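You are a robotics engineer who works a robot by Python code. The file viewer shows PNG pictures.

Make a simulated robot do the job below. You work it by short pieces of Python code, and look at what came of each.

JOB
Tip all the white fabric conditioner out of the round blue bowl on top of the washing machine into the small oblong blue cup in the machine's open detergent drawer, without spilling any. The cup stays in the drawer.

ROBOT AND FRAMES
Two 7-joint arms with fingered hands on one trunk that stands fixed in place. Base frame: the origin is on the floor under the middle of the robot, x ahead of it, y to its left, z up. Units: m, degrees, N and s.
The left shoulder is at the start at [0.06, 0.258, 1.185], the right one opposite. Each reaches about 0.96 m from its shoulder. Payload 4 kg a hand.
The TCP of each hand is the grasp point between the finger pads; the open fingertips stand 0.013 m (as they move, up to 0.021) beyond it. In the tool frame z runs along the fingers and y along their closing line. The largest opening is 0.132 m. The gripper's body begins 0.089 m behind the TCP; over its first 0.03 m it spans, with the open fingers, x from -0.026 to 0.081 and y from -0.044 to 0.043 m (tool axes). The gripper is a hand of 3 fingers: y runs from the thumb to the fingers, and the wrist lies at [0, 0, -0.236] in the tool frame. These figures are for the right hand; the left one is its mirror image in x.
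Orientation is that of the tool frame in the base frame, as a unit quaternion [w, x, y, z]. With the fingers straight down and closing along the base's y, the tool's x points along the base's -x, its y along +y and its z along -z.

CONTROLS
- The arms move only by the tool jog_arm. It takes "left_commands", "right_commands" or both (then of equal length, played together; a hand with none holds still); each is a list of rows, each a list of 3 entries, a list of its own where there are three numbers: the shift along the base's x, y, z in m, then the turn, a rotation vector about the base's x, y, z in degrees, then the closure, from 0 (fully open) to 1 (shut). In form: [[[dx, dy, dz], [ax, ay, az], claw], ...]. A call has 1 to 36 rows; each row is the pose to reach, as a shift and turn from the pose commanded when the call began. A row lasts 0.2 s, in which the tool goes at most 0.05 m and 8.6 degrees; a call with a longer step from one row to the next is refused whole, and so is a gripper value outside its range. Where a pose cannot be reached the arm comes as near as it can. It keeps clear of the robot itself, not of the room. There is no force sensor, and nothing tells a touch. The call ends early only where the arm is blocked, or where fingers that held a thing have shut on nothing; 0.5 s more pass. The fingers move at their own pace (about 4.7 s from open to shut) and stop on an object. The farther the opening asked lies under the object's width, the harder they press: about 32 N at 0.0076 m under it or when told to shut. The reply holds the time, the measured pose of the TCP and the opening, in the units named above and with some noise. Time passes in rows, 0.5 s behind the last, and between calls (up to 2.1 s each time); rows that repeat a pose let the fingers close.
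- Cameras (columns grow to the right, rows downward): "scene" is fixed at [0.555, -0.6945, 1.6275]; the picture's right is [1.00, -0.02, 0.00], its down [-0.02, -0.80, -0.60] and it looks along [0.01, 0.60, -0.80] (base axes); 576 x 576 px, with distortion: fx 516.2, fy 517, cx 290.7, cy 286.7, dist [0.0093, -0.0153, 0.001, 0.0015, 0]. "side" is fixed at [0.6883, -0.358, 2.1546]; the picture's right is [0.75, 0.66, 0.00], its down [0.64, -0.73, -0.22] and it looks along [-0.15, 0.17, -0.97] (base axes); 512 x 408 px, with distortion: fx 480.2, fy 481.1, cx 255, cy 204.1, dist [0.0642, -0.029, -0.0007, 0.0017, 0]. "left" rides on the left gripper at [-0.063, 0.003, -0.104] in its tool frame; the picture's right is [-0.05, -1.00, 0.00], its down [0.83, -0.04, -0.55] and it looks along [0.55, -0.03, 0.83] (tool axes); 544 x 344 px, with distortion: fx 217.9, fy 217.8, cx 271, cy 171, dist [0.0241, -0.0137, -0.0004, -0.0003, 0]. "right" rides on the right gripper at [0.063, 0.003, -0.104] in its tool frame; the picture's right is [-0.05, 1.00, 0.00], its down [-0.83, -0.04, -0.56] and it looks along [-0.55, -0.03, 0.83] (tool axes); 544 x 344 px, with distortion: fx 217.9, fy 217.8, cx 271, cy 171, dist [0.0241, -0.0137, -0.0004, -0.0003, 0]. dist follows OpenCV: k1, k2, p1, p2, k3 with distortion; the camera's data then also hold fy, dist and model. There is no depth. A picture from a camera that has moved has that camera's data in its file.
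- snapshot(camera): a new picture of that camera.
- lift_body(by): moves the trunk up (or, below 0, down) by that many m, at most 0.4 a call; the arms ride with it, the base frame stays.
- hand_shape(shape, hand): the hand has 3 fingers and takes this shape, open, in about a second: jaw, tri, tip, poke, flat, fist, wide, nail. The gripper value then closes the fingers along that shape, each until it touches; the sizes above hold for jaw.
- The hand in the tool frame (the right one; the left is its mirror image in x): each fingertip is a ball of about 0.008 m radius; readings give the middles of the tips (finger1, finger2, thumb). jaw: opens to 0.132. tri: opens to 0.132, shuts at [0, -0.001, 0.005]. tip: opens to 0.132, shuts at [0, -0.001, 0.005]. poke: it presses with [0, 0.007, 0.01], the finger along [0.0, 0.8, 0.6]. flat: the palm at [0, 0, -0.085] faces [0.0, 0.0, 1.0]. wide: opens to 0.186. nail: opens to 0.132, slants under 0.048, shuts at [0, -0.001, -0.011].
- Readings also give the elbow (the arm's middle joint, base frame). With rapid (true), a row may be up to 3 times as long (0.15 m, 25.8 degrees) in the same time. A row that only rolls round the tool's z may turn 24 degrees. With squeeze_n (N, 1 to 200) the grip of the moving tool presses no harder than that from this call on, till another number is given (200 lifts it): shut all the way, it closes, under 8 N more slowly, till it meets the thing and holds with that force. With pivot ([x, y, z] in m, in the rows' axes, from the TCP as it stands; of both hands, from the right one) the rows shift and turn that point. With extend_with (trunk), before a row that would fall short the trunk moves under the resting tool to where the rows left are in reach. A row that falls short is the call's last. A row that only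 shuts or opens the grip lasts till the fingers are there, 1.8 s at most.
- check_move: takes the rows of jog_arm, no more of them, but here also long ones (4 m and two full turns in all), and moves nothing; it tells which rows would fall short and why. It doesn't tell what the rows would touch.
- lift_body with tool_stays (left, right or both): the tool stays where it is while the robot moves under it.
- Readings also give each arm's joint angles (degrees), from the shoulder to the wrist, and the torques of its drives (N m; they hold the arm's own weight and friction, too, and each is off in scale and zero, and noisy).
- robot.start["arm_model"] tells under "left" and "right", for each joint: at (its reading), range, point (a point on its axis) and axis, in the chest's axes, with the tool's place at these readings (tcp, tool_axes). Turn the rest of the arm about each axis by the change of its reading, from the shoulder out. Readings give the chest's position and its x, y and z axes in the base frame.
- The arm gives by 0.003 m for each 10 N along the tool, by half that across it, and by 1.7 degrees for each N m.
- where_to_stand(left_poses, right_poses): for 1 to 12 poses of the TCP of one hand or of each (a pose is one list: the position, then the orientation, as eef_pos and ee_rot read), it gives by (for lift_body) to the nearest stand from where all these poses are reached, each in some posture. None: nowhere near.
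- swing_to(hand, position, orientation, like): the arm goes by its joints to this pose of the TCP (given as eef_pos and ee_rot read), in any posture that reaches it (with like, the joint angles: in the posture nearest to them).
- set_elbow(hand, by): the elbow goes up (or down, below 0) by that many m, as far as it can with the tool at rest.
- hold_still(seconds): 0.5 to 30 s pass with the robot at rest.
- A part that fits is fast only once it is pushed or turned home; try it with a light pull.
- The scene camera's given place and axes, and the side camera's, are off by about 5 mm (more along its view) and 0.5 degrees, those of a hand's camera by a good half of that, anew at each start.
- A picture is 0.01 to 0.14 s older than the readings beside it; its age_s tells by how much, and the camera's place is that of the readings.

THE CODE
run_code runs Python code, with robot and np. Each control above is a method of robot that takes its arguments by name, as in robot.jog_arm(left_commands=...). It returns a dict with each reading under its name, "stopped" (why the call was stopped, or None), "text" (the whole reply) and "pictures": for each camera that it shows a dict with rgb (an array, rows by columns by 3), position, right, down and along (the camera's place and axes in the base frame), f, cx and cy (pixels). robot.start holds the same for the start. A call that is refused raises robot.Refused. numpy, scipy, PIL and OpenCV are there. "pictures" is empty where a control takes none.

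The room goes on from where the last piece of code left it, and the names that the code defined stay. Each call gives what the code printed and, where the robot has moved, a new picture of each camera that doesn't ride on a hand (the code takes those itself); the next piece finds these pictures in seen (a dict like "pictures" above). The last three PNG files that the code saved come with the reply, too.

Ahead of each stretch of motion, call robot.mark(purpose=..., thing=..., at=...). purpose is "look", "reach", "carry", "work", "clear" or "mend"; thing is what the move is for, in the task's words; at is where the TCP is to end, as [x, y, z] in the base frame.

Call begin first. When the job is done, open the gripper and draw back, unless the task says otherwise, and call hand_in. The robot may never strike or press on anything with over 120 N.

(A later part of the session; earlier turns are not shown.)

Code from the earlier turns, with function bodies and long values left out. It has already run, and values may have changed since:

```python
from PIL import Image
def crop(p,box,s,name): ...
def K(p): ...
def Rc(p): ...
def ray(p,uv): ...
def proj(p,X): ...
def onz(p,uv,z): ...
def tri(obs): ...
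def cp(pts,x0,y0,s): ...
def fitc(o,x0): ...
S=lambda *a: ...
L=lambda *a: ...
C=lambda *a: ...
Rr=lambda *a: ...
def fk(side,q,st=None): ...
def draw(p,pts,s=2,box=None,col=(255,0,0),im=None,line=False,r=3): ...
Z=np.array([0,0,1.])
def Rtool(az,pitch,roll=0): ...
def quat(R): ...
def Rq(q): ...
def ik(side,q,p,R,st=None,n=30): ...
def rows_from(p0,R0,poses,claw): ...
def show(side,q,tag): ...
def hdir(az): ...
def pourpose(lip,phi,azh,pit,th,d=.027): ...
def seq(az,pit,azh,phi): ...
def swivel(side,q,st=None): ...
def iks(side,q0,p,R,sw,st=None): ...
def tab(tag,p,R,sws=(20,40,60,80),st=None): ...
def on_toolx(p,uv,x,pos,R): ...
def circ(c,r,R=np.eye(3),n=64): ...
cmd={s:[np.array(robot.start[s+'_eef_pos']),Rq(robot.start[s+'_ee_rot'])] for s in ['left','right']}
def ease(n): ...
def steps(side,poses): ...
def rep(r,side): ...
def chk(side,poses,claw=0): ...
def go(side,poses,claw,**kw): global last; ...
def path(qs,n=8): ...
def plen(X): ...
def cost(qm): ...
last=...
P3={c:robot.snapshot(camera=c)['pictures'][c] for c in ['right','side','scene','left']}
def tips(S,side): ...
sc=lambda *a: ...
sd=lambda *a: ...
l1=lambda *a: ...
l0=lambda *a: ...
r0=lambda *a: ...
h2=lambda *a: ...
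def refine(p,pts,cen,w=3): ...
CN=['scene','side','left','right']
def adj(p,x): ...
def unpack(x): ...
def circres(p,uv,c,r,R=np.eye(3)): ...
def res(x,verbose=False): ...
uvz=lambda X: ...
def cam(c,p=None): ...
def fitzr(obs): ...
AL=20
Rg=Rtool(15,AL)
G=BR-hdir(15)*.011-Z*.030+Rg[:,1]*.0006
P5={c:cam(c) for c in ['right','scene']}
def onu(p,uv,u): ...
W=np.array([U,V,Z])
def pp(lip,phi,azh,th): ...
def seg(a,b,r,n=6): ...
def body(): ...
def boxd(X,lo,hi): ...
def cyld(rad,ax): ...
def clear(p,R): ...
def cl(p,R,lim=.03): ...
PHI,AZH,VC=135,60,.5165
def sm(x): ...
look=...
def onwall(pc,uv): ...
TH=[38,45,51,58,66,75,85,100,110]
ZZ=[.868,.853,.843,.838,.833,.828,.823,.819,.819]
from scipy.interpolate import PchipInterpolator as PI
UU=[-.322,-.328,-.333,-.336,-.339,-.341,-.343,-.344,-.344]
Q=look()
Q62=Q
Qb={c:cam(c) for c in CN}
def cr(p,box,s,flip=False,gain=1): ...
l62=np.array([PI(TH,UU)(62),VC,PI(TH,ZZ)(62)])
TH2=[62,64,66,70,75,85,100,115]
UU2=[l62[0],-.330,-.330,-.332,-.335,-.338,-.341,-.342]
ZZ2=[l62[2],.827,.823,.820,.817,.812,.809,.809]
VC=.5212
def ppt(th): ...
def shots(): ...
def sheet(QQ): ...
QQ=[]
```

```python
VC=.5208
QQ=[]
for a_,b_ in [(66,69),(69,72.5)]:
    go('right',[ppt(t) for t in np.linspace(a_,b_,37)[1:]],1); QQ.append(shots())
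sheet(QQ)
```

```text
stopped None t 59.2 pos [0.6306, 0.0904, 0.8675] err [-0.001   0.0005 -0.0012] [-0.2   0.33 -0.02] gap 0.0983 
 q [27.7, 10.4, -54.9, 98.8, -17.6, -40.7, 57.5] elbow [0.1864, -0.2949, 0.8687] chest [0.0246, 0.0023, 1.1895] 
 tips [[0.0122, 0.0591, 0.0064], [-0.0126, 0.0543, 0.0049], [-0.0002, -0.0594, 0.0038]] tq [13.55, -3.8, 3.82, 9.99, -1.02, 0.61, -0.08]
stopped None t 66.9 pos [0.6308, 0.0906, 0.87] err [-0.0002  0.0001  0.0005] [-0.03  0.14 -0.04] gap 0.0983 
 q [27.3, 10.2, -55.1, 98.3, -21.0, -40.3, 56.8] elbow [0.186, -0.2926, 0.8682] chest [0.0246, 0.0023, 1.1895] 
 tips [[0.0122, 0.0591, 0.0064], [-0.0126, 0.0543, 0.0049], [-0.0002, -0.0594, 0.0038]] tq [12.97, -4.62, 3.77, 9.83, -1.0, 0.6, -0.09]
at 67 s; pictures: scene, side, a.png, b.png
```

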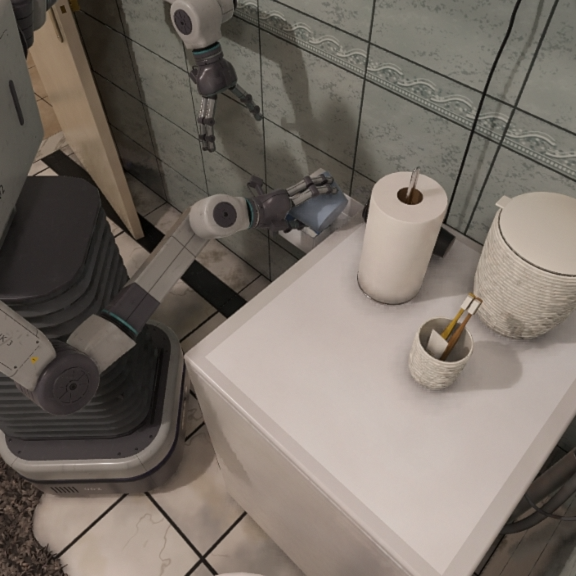

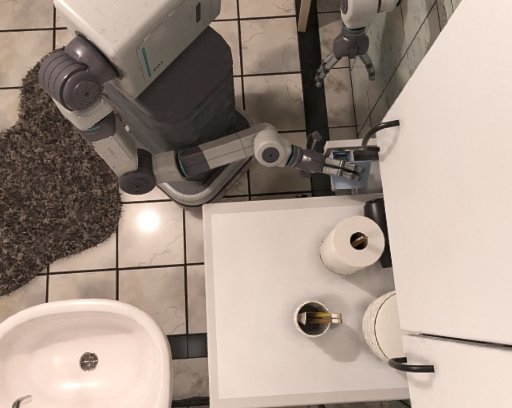

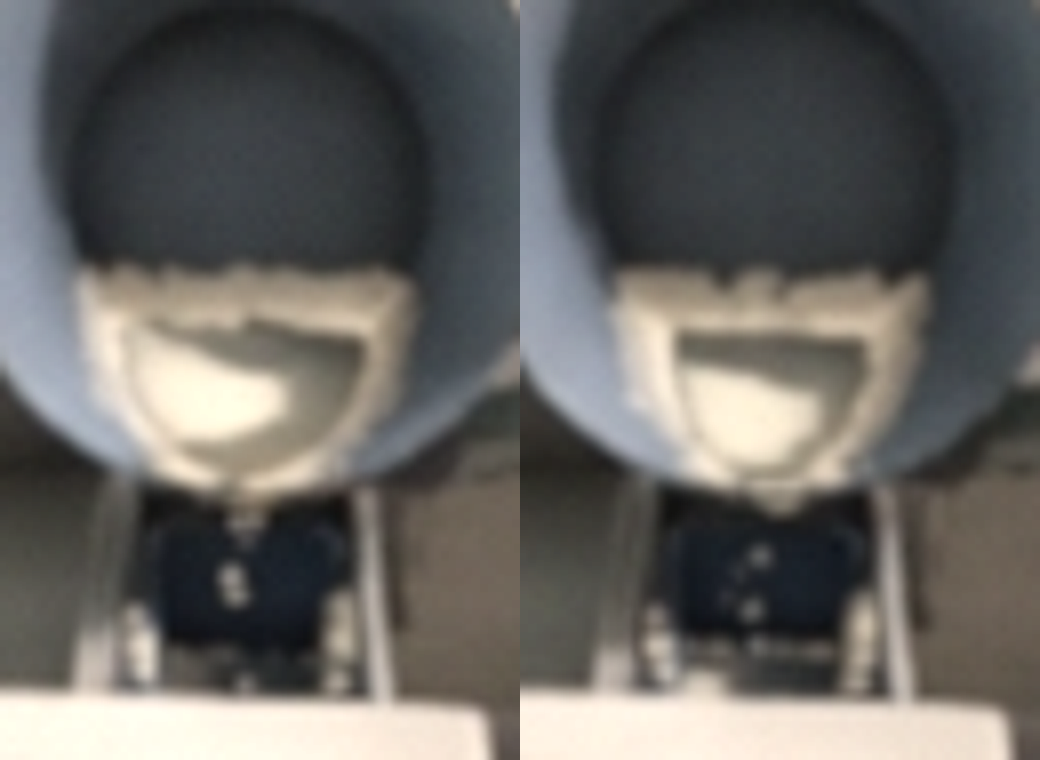

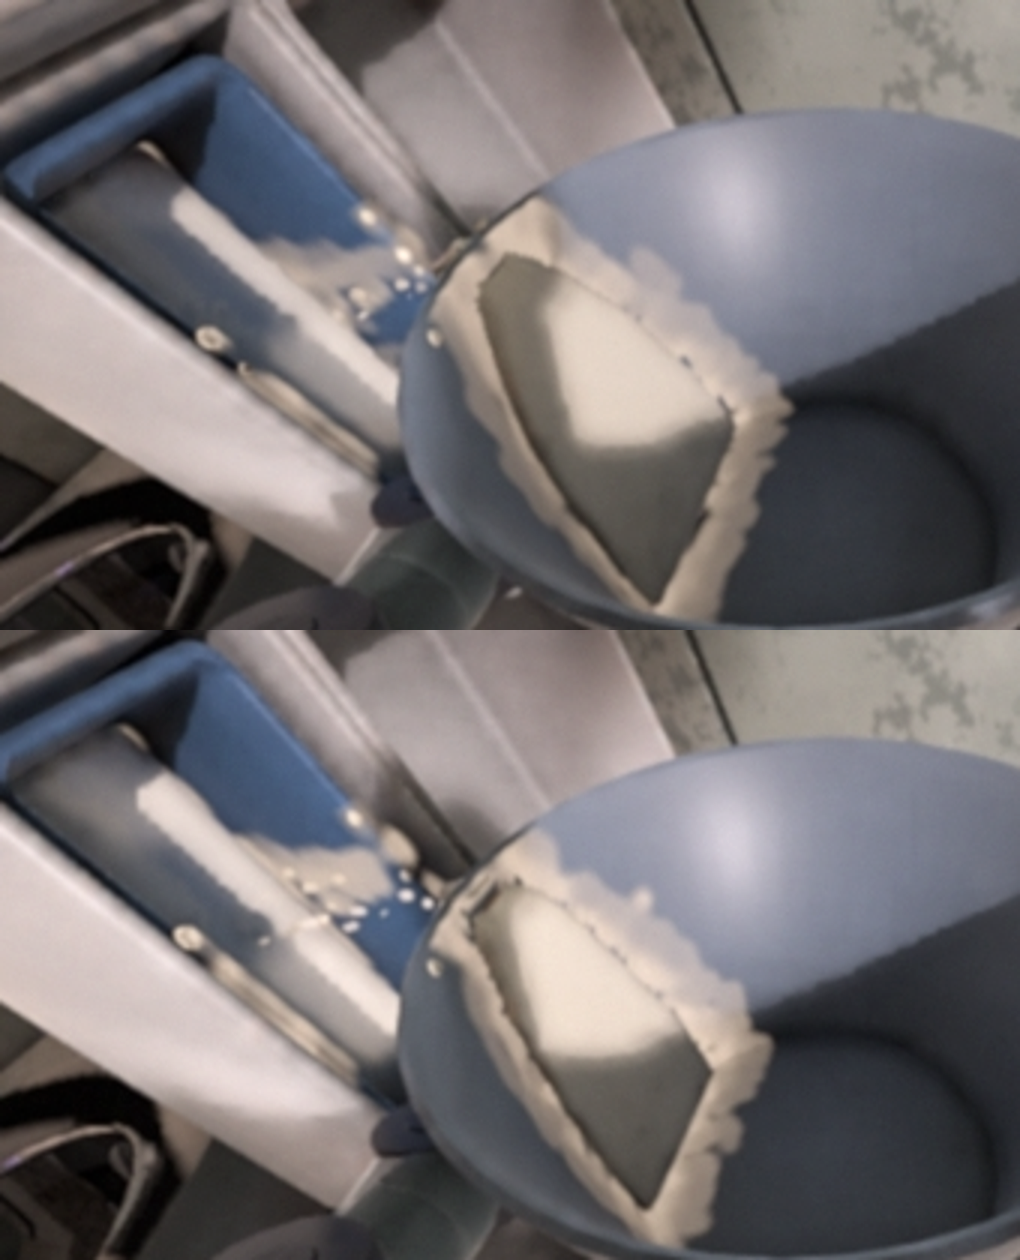

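```python
QQ=[]
for a_,b_ in [(72.5,77),(77,84)]:
    go('right',[ppt(t) for t in np.linspace(a_,b_,37)[1:]],1); QQ.append(shots())
sheet(QQ)
```

```text
stopped None t 76.9 pos [0.63, 0.0912, 0.8714] err [ 0.0004 -0.0007  0.0008] [ 0.06 -0.01 -0.02] gap 0.0978 
 q [26.9, 9.7, -55.5, 97.3, -25.5, -39.7, 56.2] elbow [0.1859, -0.292, 0.8679] chest [0.0246, 0.0023, 1.1895] 
 tips [[0.0122, 0.0591, 0.0064], [-0.0116, 0.0547, 0.0051], [-0.0002, -0.0594, 0.0038]] tq [12.83, -4.5, 3.58, 9.81, -1.0, 0.55, -0.08]
stopped None t 84.9 pos [0.627, 0.0964, 0.8718] err [ 0.0009  0.0009 -0.0003] [0.02 0.33 0.06] gap 0.0978 
 q [26.5, 9.5, -56.8, 96.0, -32.7, -39.5, 56.2] elbow [0.1807, -0.2901, 0.8662] chest [0.0246, 0.0023, 1.1895] 
 tips [[0.0122, 0.0591, 0.0064], [-0.0116, 0.0547, 0.0051], [-0.0002, -0.0594, 0.0038]] tq [12.9, -4.54, 3.54, 10.11, -0.91, 0.43, -0.12]
at 85 s; pictures: scene, side, a.png, b.png
```

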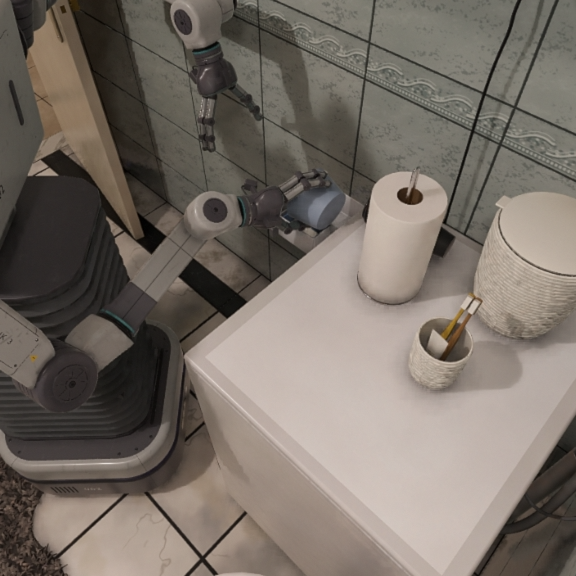

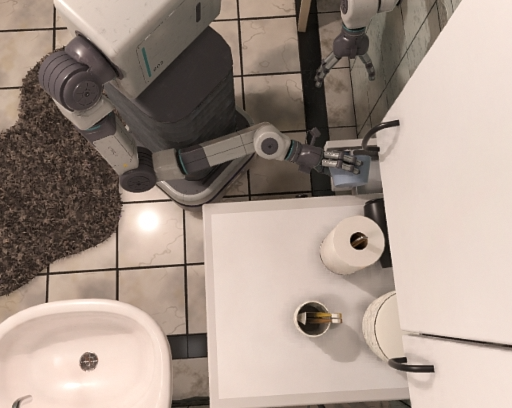

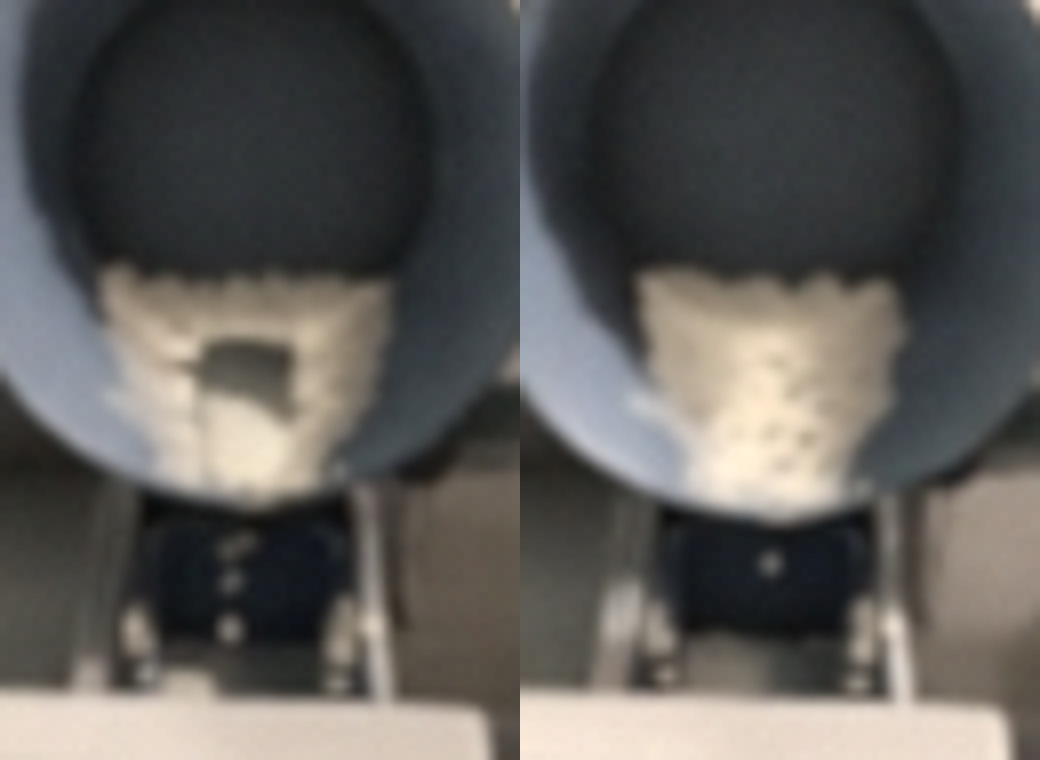

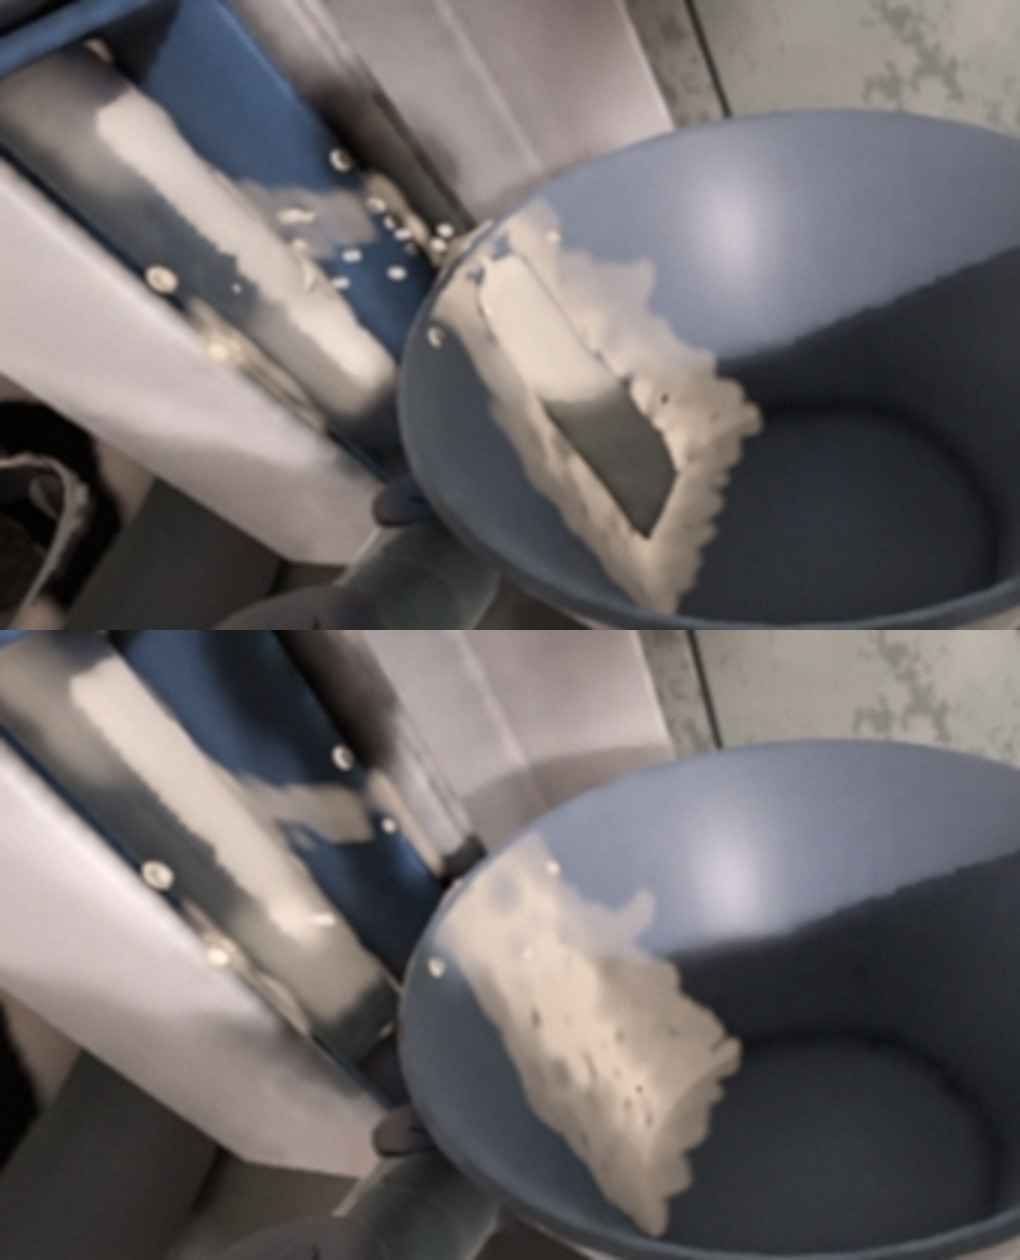

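```python
ps=[ppt(84+28*s) for s in ease(30)]
q=np.array(last['right_joint angles']); um=0
for i,(p,R) in enumerate(ps):
    q,e=ik('right',q,p,R); t,Rt,pts,axs=fk('right',q); cap=uvz(pts[5]-.11*axs[5]); um=min(um,cap[0])
    if i%7==1: print(q.round(),'wrist',uvz(pts[5]).round(3),'cap',cap.round(3),cl(p,R,.06))
t=chk('right',ps,1); print(t)
if t.startswith('every row') and um>-.34:
    go('right',ps,1); QQ=[shots()]
    last=robot.hold_still(seconds=6); QQ.append(shots()); sheet(QQ)
```

```text
[ 27.   9. -57.  95. -33. -39.  56.] wrist [-0.3    0.296  0.937] cap [-0.234  0.292  0.85 ] {'Bwash': 18, 'Bpanel': 56, 'Btray': 20, 'Bdryer': 40, 'Hwash': 46, 'Htray': 11}
[ 27.   9. -58.  94. -39. -39.  56.] wrist [-0.289  0.296  0.931] cap [-0.232  0.292  0.838] {'Bwash': 19, 'Bpanel': 57, 'Btray': 19, 'Bdryer': 48, 'Hwash': 45, 'Htray': 12}
[ 27.   8. -59.  91. -49. -39.  56.] wrist [-0.272  0.296  0.92 ] cap [-0.231  0.292  0.818] {'Bwash': 20, 'Bpanel': 58, 'Btray': 17, 'Bdryer': 51, 'Hwash': 44, 'Htray': 14}
[ 27.   8. -61.  89. -57. -39.  57.] wrist [-0.257  0.296  0.908] cap [-0.233  0.292  0.801] {'Bwash': 27, 'Bpanel': 57, 'Btray': 17, 'Bdryer': 55, 'Hwash': 45, 'Hpanel': 55, 'Htray': 18}
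[ 27.   8. -62.  88. -61. -40.  57.] wrist [-0.251  0.296  0.902] cap [-0.234  0.291  0.794] {'Bwash': 31, 'Bpanel': 56, 'Btray': 17, 'Bdryer': 57, 'Hwash': 46, 'Hpanel': 50, 'Htray': 20}
every row is in reach
right fingertips at the last pose, as now bent (base frame): [[0.603, 0.153, 0.926], [0.611, 0.132, 0.933], [0.614, 0.091, 0.826]]
stopped None t 92.5 pos [0.6065, 0.1169, 0.8783] err [ 0.0004  0.0015 -0.001 ] [-0.    0.25  0.26] gap 0.0978 
 q [27.0, 8.8, -61.9, 89.4, -60.2, -39.9, 56.5] elbow [0.1825, -0.2822, 0.8672] chest [0.0247, 0.0024, 1.189] 
 tips [[0.0122, 0.0591, 0.0064], [-0.0116, 0.0547, 0.0051], [-0.0002, -0.0594, 0.0038]] tq [11.68, -5.7, 3.64, 9.8, -0.71, 0.01, -0.08]
at 99 s; pictures: scene, side, a.png, b.png
```

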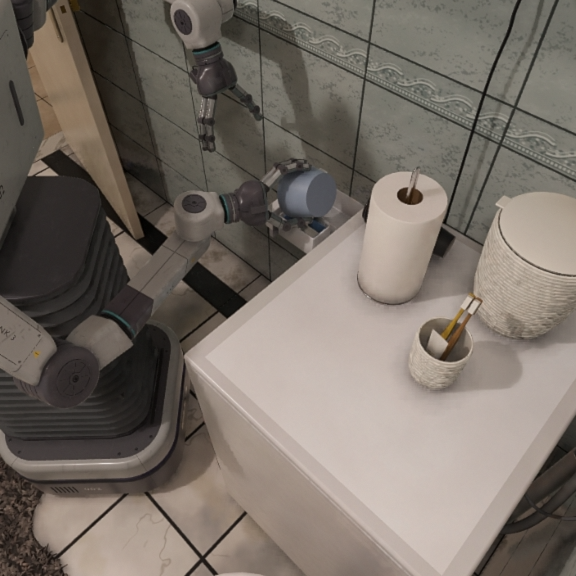

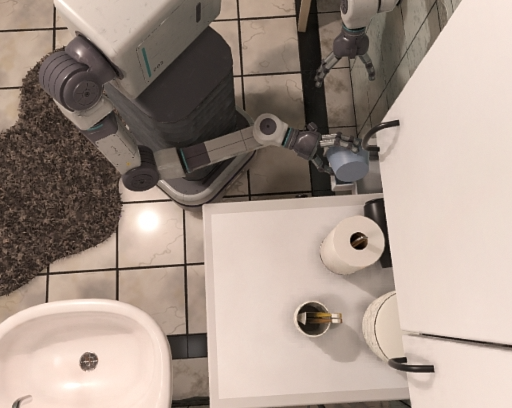

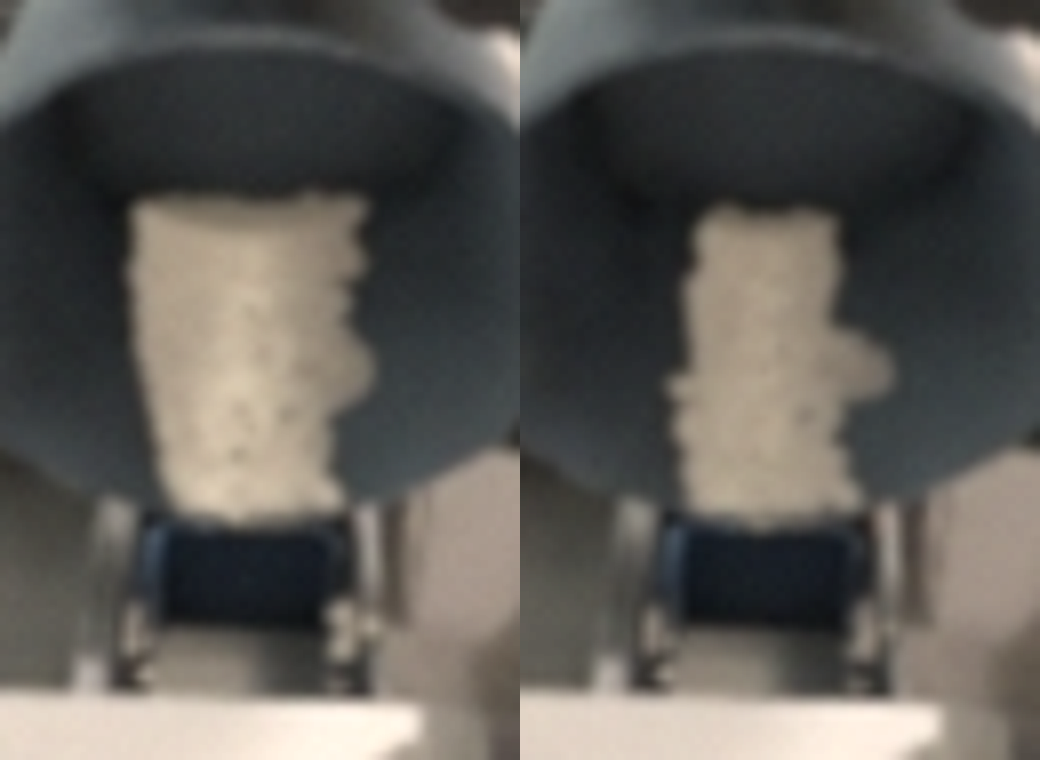

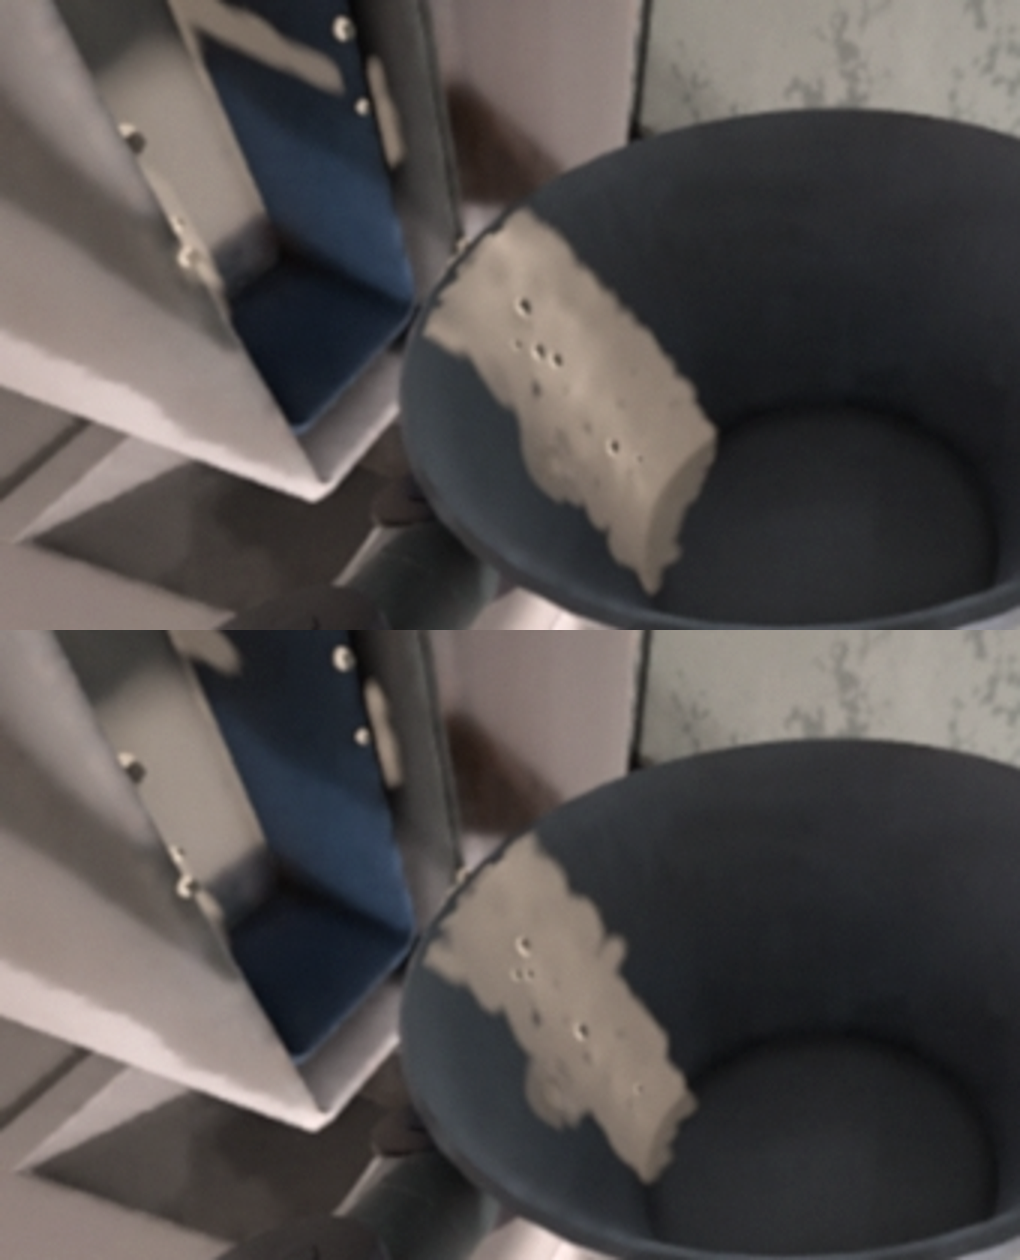

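```python
last=robot.hold_still(seconds=10); QQ=[QQ[-1],shots()]; sheet(QQ)
```

```text
at 109 s; pictures: scene, side, a.png, b.png
```

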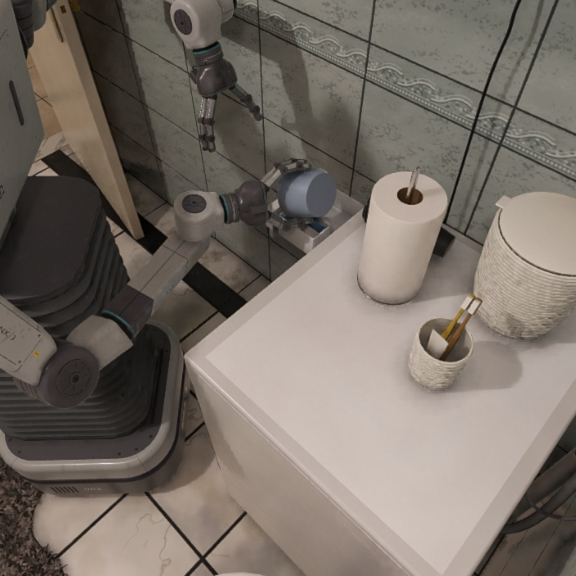

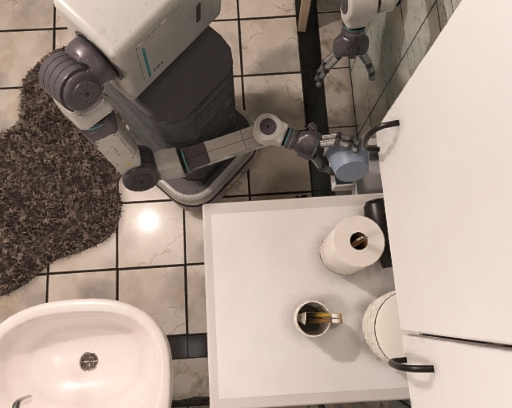

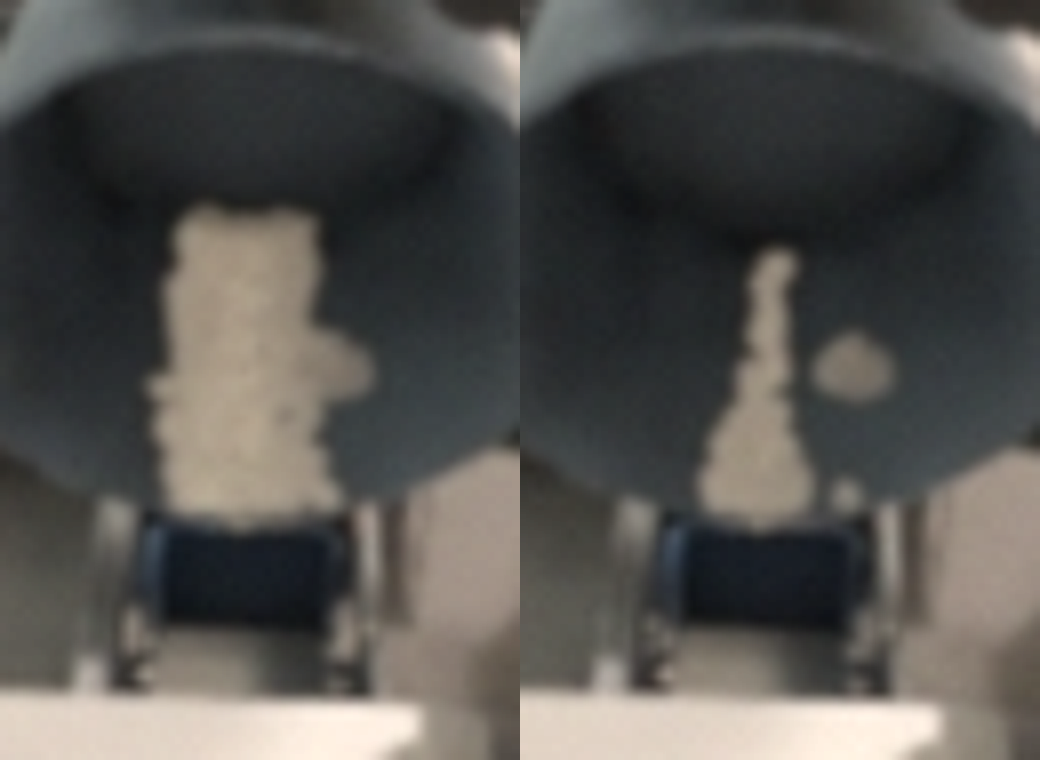

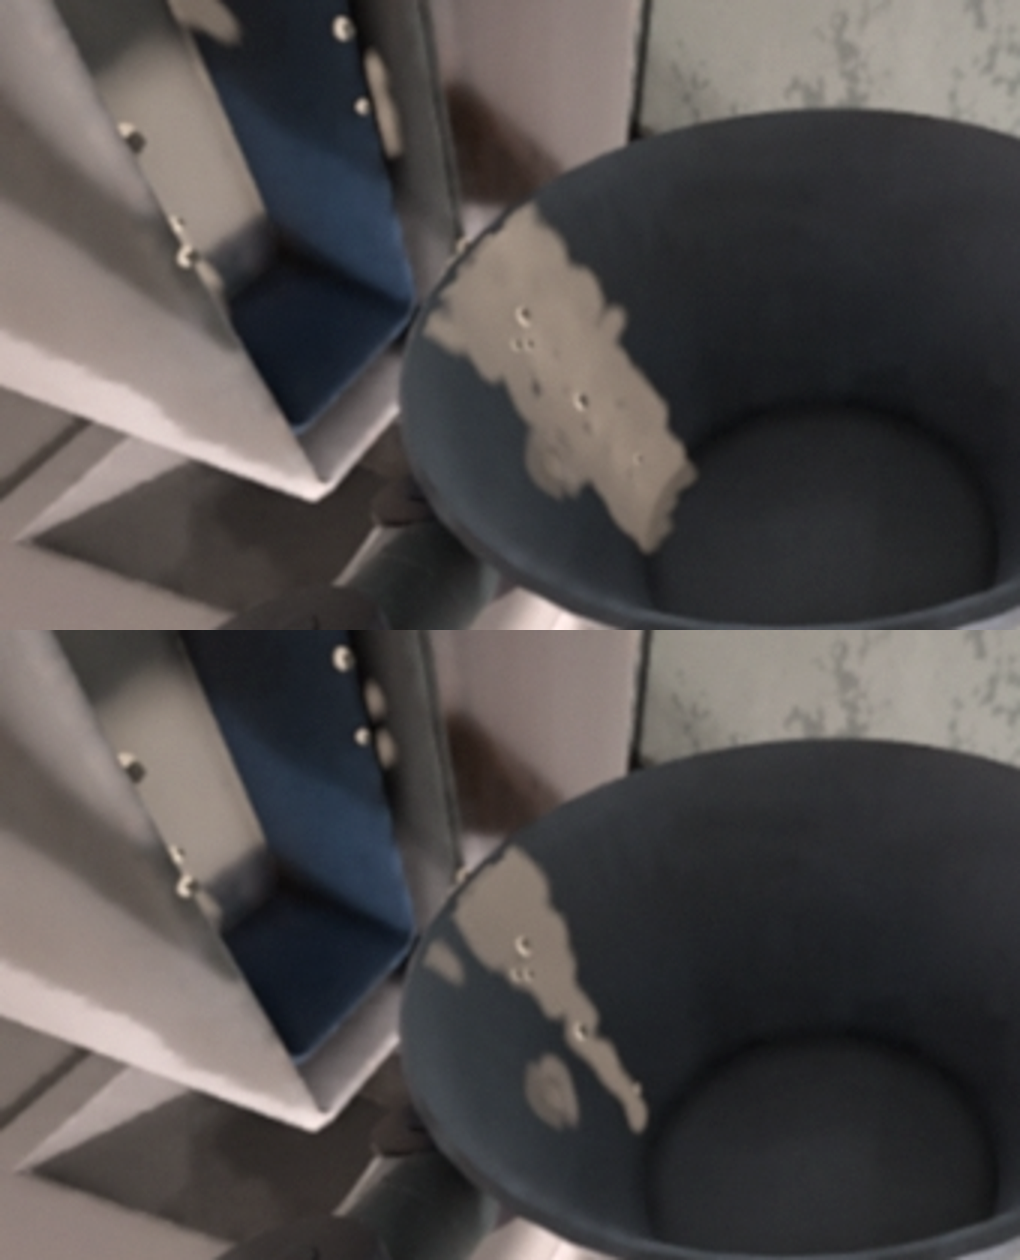

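```python
way=[]
for th,u,v,z in [(112,float(PI(TH2,UU2)(112)),VC,.809),(90,-.335,.519,.822),(70,-.327,.514,.840),(50,-.319,.503,.868),(32,-.315,.475,.90)]:
    way.append(np.r_[pp(np.array([u,v,z])@W,PHI,AZH,th)[0],AZH,th])
way+=[np.r_[.585,-.03,.915,52,12],np.r_[.585,-.15,.922,41,1],np.r_[.615,-.30,.918,27,0],np.r_[.653,-.415,.900,17,0],np.r_[G+Z*.010,15,0]]
way=np.array(way); dd=np.diff(way,axis=0); m=np.r_[0,np.cumsum(np.sqrt((dd[:,:3]**2).sum(1)/.05**2+(dd[:,3:]**2).sum(1)/8.6**2))]
sp=PI(m/m[-1],way)
vel=np.minimum(1,np.minimum(np.arange(1,37)/5,np.arange(36,0,-1)/12)); ss=np.cumsum(vel)/vel.sum()
ps=[(w[:3],pp([0,0,0],PHI,w[3],w[4])[1]) for w in sp(ss)]
mins={}
for p,R in ps[:-6]:
    for k,v in clear(p,R).items(): mins[k]=min(mins.get(k,1),v)
t=chk('right',ps,1); print({k:round(float(v),3) for k,v in mins.items()},steps('right',ps),t)
q=np.array(last['right_joint angles']); am=1
for i,(p,R) in enumerate(ps):
    q,e=ik('right',q,p,R); _,_,pts,axs=fk('right',q)
    fa=np.array(seg(pts[4],pts[5]-.075*axs[5],.045,10)+seg(pts[3],pts[4],.06)); d=(boxd(fa[:,:3]@W.T,[-.98,.09,0],[-.42,.67,.833])-fa[:,3]).min(); am=min(am,d)
    if i%5==0: show('right',q,f'{i} {d:.3f}')
if t.startswith('every row') and min(mins.values())>.012 and min(mins['Broll'],mins['Hroll'])>.03 and am>.025:
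    robot.mark(purpose='carry',thing='emptied round blue bowl',at=list(map(float,G)))
    go('right',ps,1)
    P7={c:cam(c) for c in CN}
    d=np.dstack([P5['right']['rgb'][...,0],P7['right']['rgb'][...,0],P7['right']['rgb'][...,0]])
    Image.fromarray(d).resize((1088,688),Image.BICUBIC).save('a.png')
    Image.fromarray(np.hstack([cr(P7['side'],(320,135,390,205),8),cr(P7['scene'],(270,190,340,260),8),cr(P7['left'],(230,155,300,225),8,True,1.3)])).save('b.png')
```

```text
{'Bwash': 0.023, 'Bpanel': 0.054, 'Btray': 0.018, 'Bdryer': 0.028, 'Broll': 0.048, 'Bleft': 0.162, 'Hwash': 0.046, 'Hpanel': 0.052, 'Htray': 0.02, 'Hdryer': 0.052, 'Hroll': 0.055, 'Hleft': 0.092} (np.float64(0.03552569845157348), np.float64(6.727325223182265)) every row is in reach
right fingertips at the last pose, as now bent (base frame): [[0.688, -0.491, 0.889], [0.678, -0.49, 0.867], [0.652, -0.379, 0.879]]
0 0.061 [ 27   8 -61  89 -60 -40  57] elb [ 0.18 -0.28  0.87] wr [0.39 0.03 0.91] cap [0.37 0.04 0.8 ]
5 0.060 [ 27   9 -57  97 -33 -41  54] elb [ 0.18 -0.28  0.87] wr [ 0.41 -0.    0.95] cap [0.37 0.05 0.86]
10 0.049 [ 28  11 -50 107   0 -46  57] elb [ 0.19 -0.3   0.87] wr [ 0.45 -0.05  0.99] cap [0.37 0.02 0.95]
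15 0.076 [ 21  19 -38 119  26 -49  66] elb [ 0.15 -0.35  0.87] wr [ 0.45 -0.14  1.  ] cap [ 0.37 -0.07  1.01]
20 0.111 [  8  27 -18 129  40 -46  77] elb [ 0.08 -0.41  0.88] wr [ 0.42 -0.27  1.  ] cap [ 0.35 -0.19  1.02]
25 0.139 [  0  33   0 126  46 -42  79] elb [ 0.05 -0.44  0.9 ] wr [ 0.42 -0.39  1.  ] cap [ 0.37 -0.3   1.02]
30 0.138 [  3  35   6 115  49 -39  78] elb [ 0.06 -0.45  0.91] wr [ 0.44 -0.47  0.98] cap [ 0.41 -0.37  1.01]
35 0.121 [  5  35   6 109  50 -36  76] elb [ 0.07 -0.45  0.91] wr [ 0.45 -0.49  0.96] cap [ 0.43 -0.39  0.99]
stopped None t 116.4 pos [0.664, -0.437, 0.8798] err [ 0.0008 -0.0002 -0.0003] [-0.09  0.2   0.11] gap 0.0978 
 q [4.1, 34.5, 6.6, 109.8, 50.6, -36.4, 75.1] elbow [0.0672, -0.4505, 0.9042] chest [0.0236, 0.0004, 1.1905] 
 tips [[0.0122, 0.0583, 0.0054], [-0.0116, 0.0547, 0.0051], [0.0002, -0.0577, 0.0045]] tq [9.52, 11.58, 6.46, 8.85, -0.55, 0.91, -0.11]
at 116 s; pictures: scene, side, a.png, b.png
```

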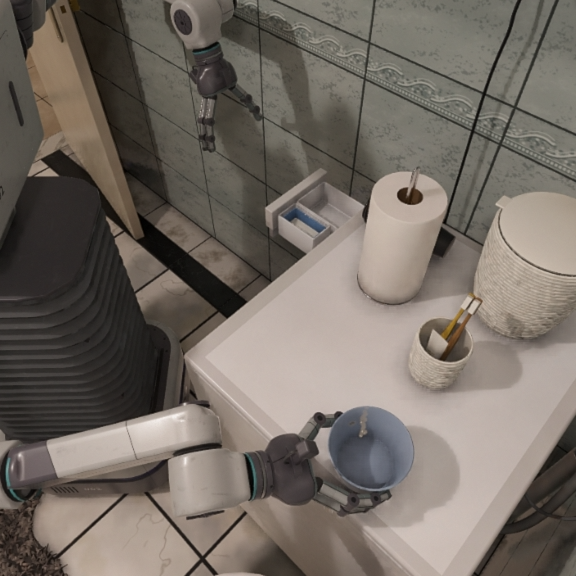

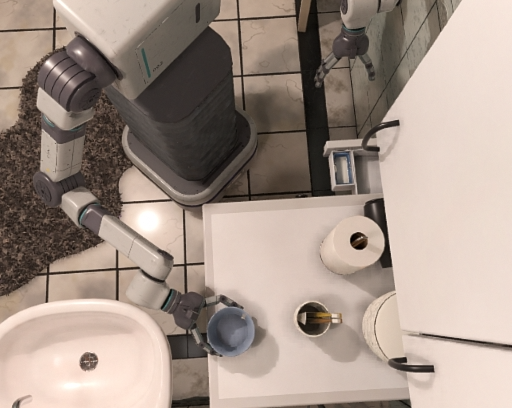

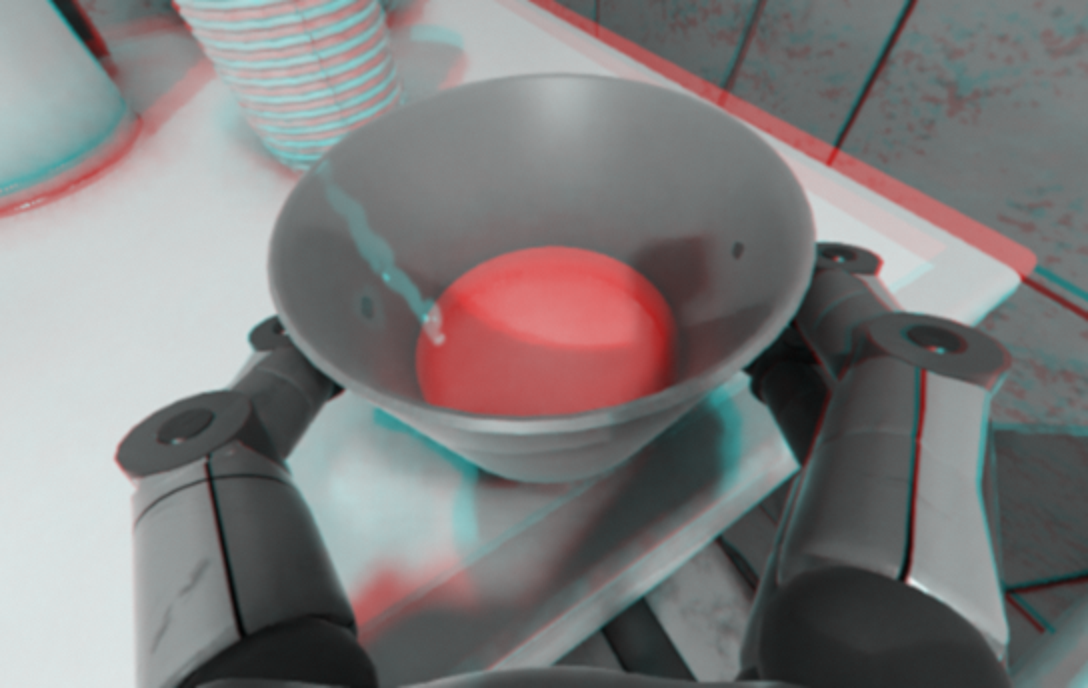

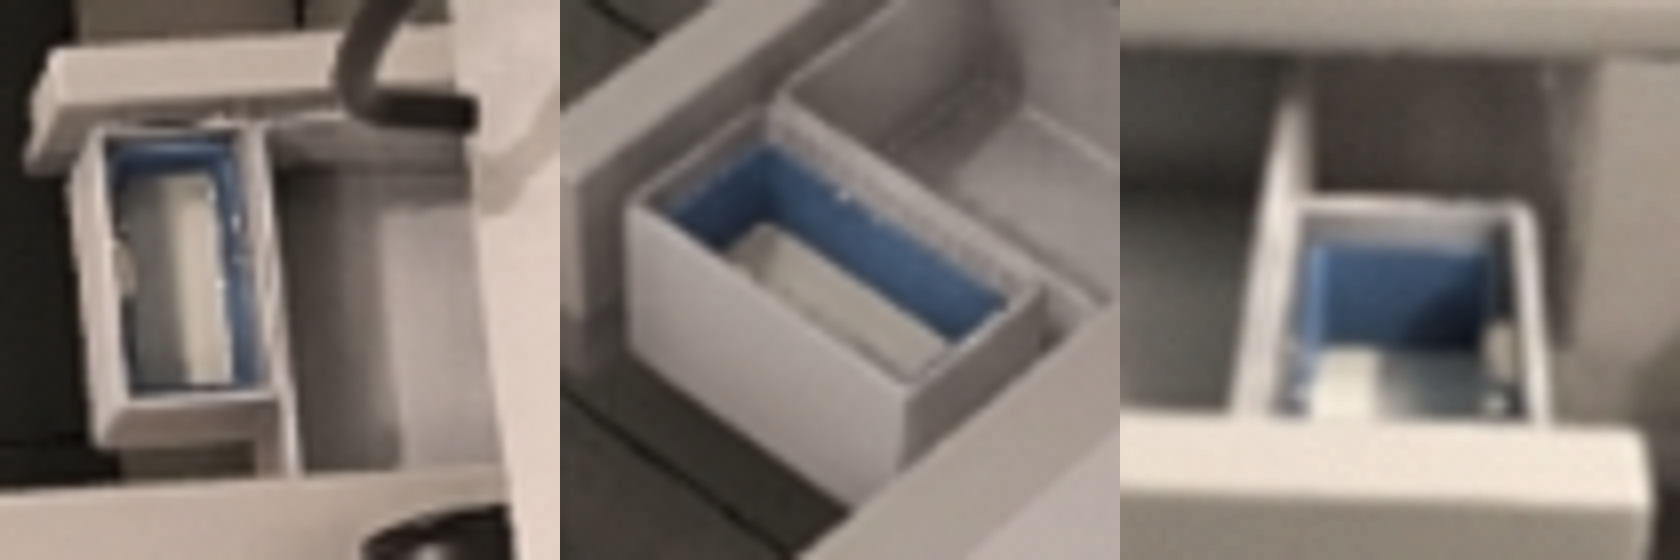

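```python
a=cmd['right'][0].copy(); e_=G-Z*.0008
go('right',[(a+(e_-a)*s,Rg) for s in ease(4)],1)
end=G-hdir(15)*.125+Z*.085
robot.mark(purpose='clear',thing='round blue bowl',at=list(map(float,end)))
go('right',[tuple(cmd['right'])],0)
if last['right_finger_gap']>.128:
    a=cmd['right'][0].copy()
    ps=[(a+(end-a)*np.array([s,s,s**1.6]),Rtool(15,AL+4*s)) for s in ease(10)]
    t=chk('right',ps,0); print(t)
    if t.startswith('every row'): go('right',ps,0)
P8={c:cam(c) for c in CN}
crop(P8['right'],(0,0,544,344),2,'a.png')
def dif(a,b): return np.dstack([a['rgb'][...,0],b['rgb'][...,0],b['rgb'][...,0]])
Image.fromarray(dif(P3['scene'],P8['scene'])).resize((1152,1152),Image.BICUBIC).save('b.png')
Image.fromarray(dif(P3['left'],P8['left'])).resize((1088,688),Image.BICUBIC).save('c.png')
print('level',uvz(tri([(P7['side'],cp((208,172),320,135,8)),(P7['scene'],cp((765-560,220),270,190,8))])[0]))
```

```text
stopped None t 117.6 pos [0.6628, -0.437, 0.8687] err [-0.0004 -0.0002 -0.0006] [-0.18  0.19  0.05] gap 0.0978 
 q [3.8, 34.7, 5.6, 108.7, 50.8, -34.7, 74.6] elbow [0.069, -0.455, 0.9044] chest [0.0233, 0.0005, 1.1906] 
 tips [[0.0122, 0.0583, 0.0054], [-0.0116, 0.0547, 0.0051], [0.0002, -0.0577, 0.0045]] tq [9.68, 10.7, 5.82, 8.59, -0.58, 0.64, -0.08]
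stopped None t 119.2 pos [0.6629, -0.4368, 0.8687] err [-0.0003  0.     -0.0006] [-0.18  0.19  0.05] gap 0.132 
 q [3.8, 34.7, 5.6, 108.7, 50.8, -34.7, 74.6] elbow [0.069, -0.455, 0.9044] chest [0.0233, 0.0005, 1.1907] 
 tips [[0.0128, 0.0747, 0.0054], [-0.0126, 0.0738, 0.0054], [-0.0011, -0.0749, 0.0043]] tq [9.62, 11.56, 6.07, 8.41, -0.57, 0.66, -0.1]
every row is in reach
right fingertips at the last pose, as now bent (base frame): [[0.571, -0.538, 0.964], [0.561, -0.541, 0.942], [0.527, -0.396, 0.953]]
stopped None t 121.7 pos [0.543, -0.4686, 0.9543] err [ 0.0005  0.0006 -0.0008] [-0.   -0.03  0.21] gap 0.132 
 q [-18.3, 37.9, 30.4, 131.3, 60.3, -46.8, 78.9] elbow [-0.036, -0.4793, 0.9438] chest [0.0247, 0.0002, 1.1897] 
 tips [[0.0128, 0.0747, 0.0054], [-0.0126, 0.0738, 0.0054], [-0.0011, -0.0749, 0.0043]] tq [3.9, 11.22, 6.44, 6.99, -0.62, 0.74, -0.12]
level [-0.2935  0.5363  0.7536]
at 122 s; pictures: scene, side, a.png, b.png, c.png
```

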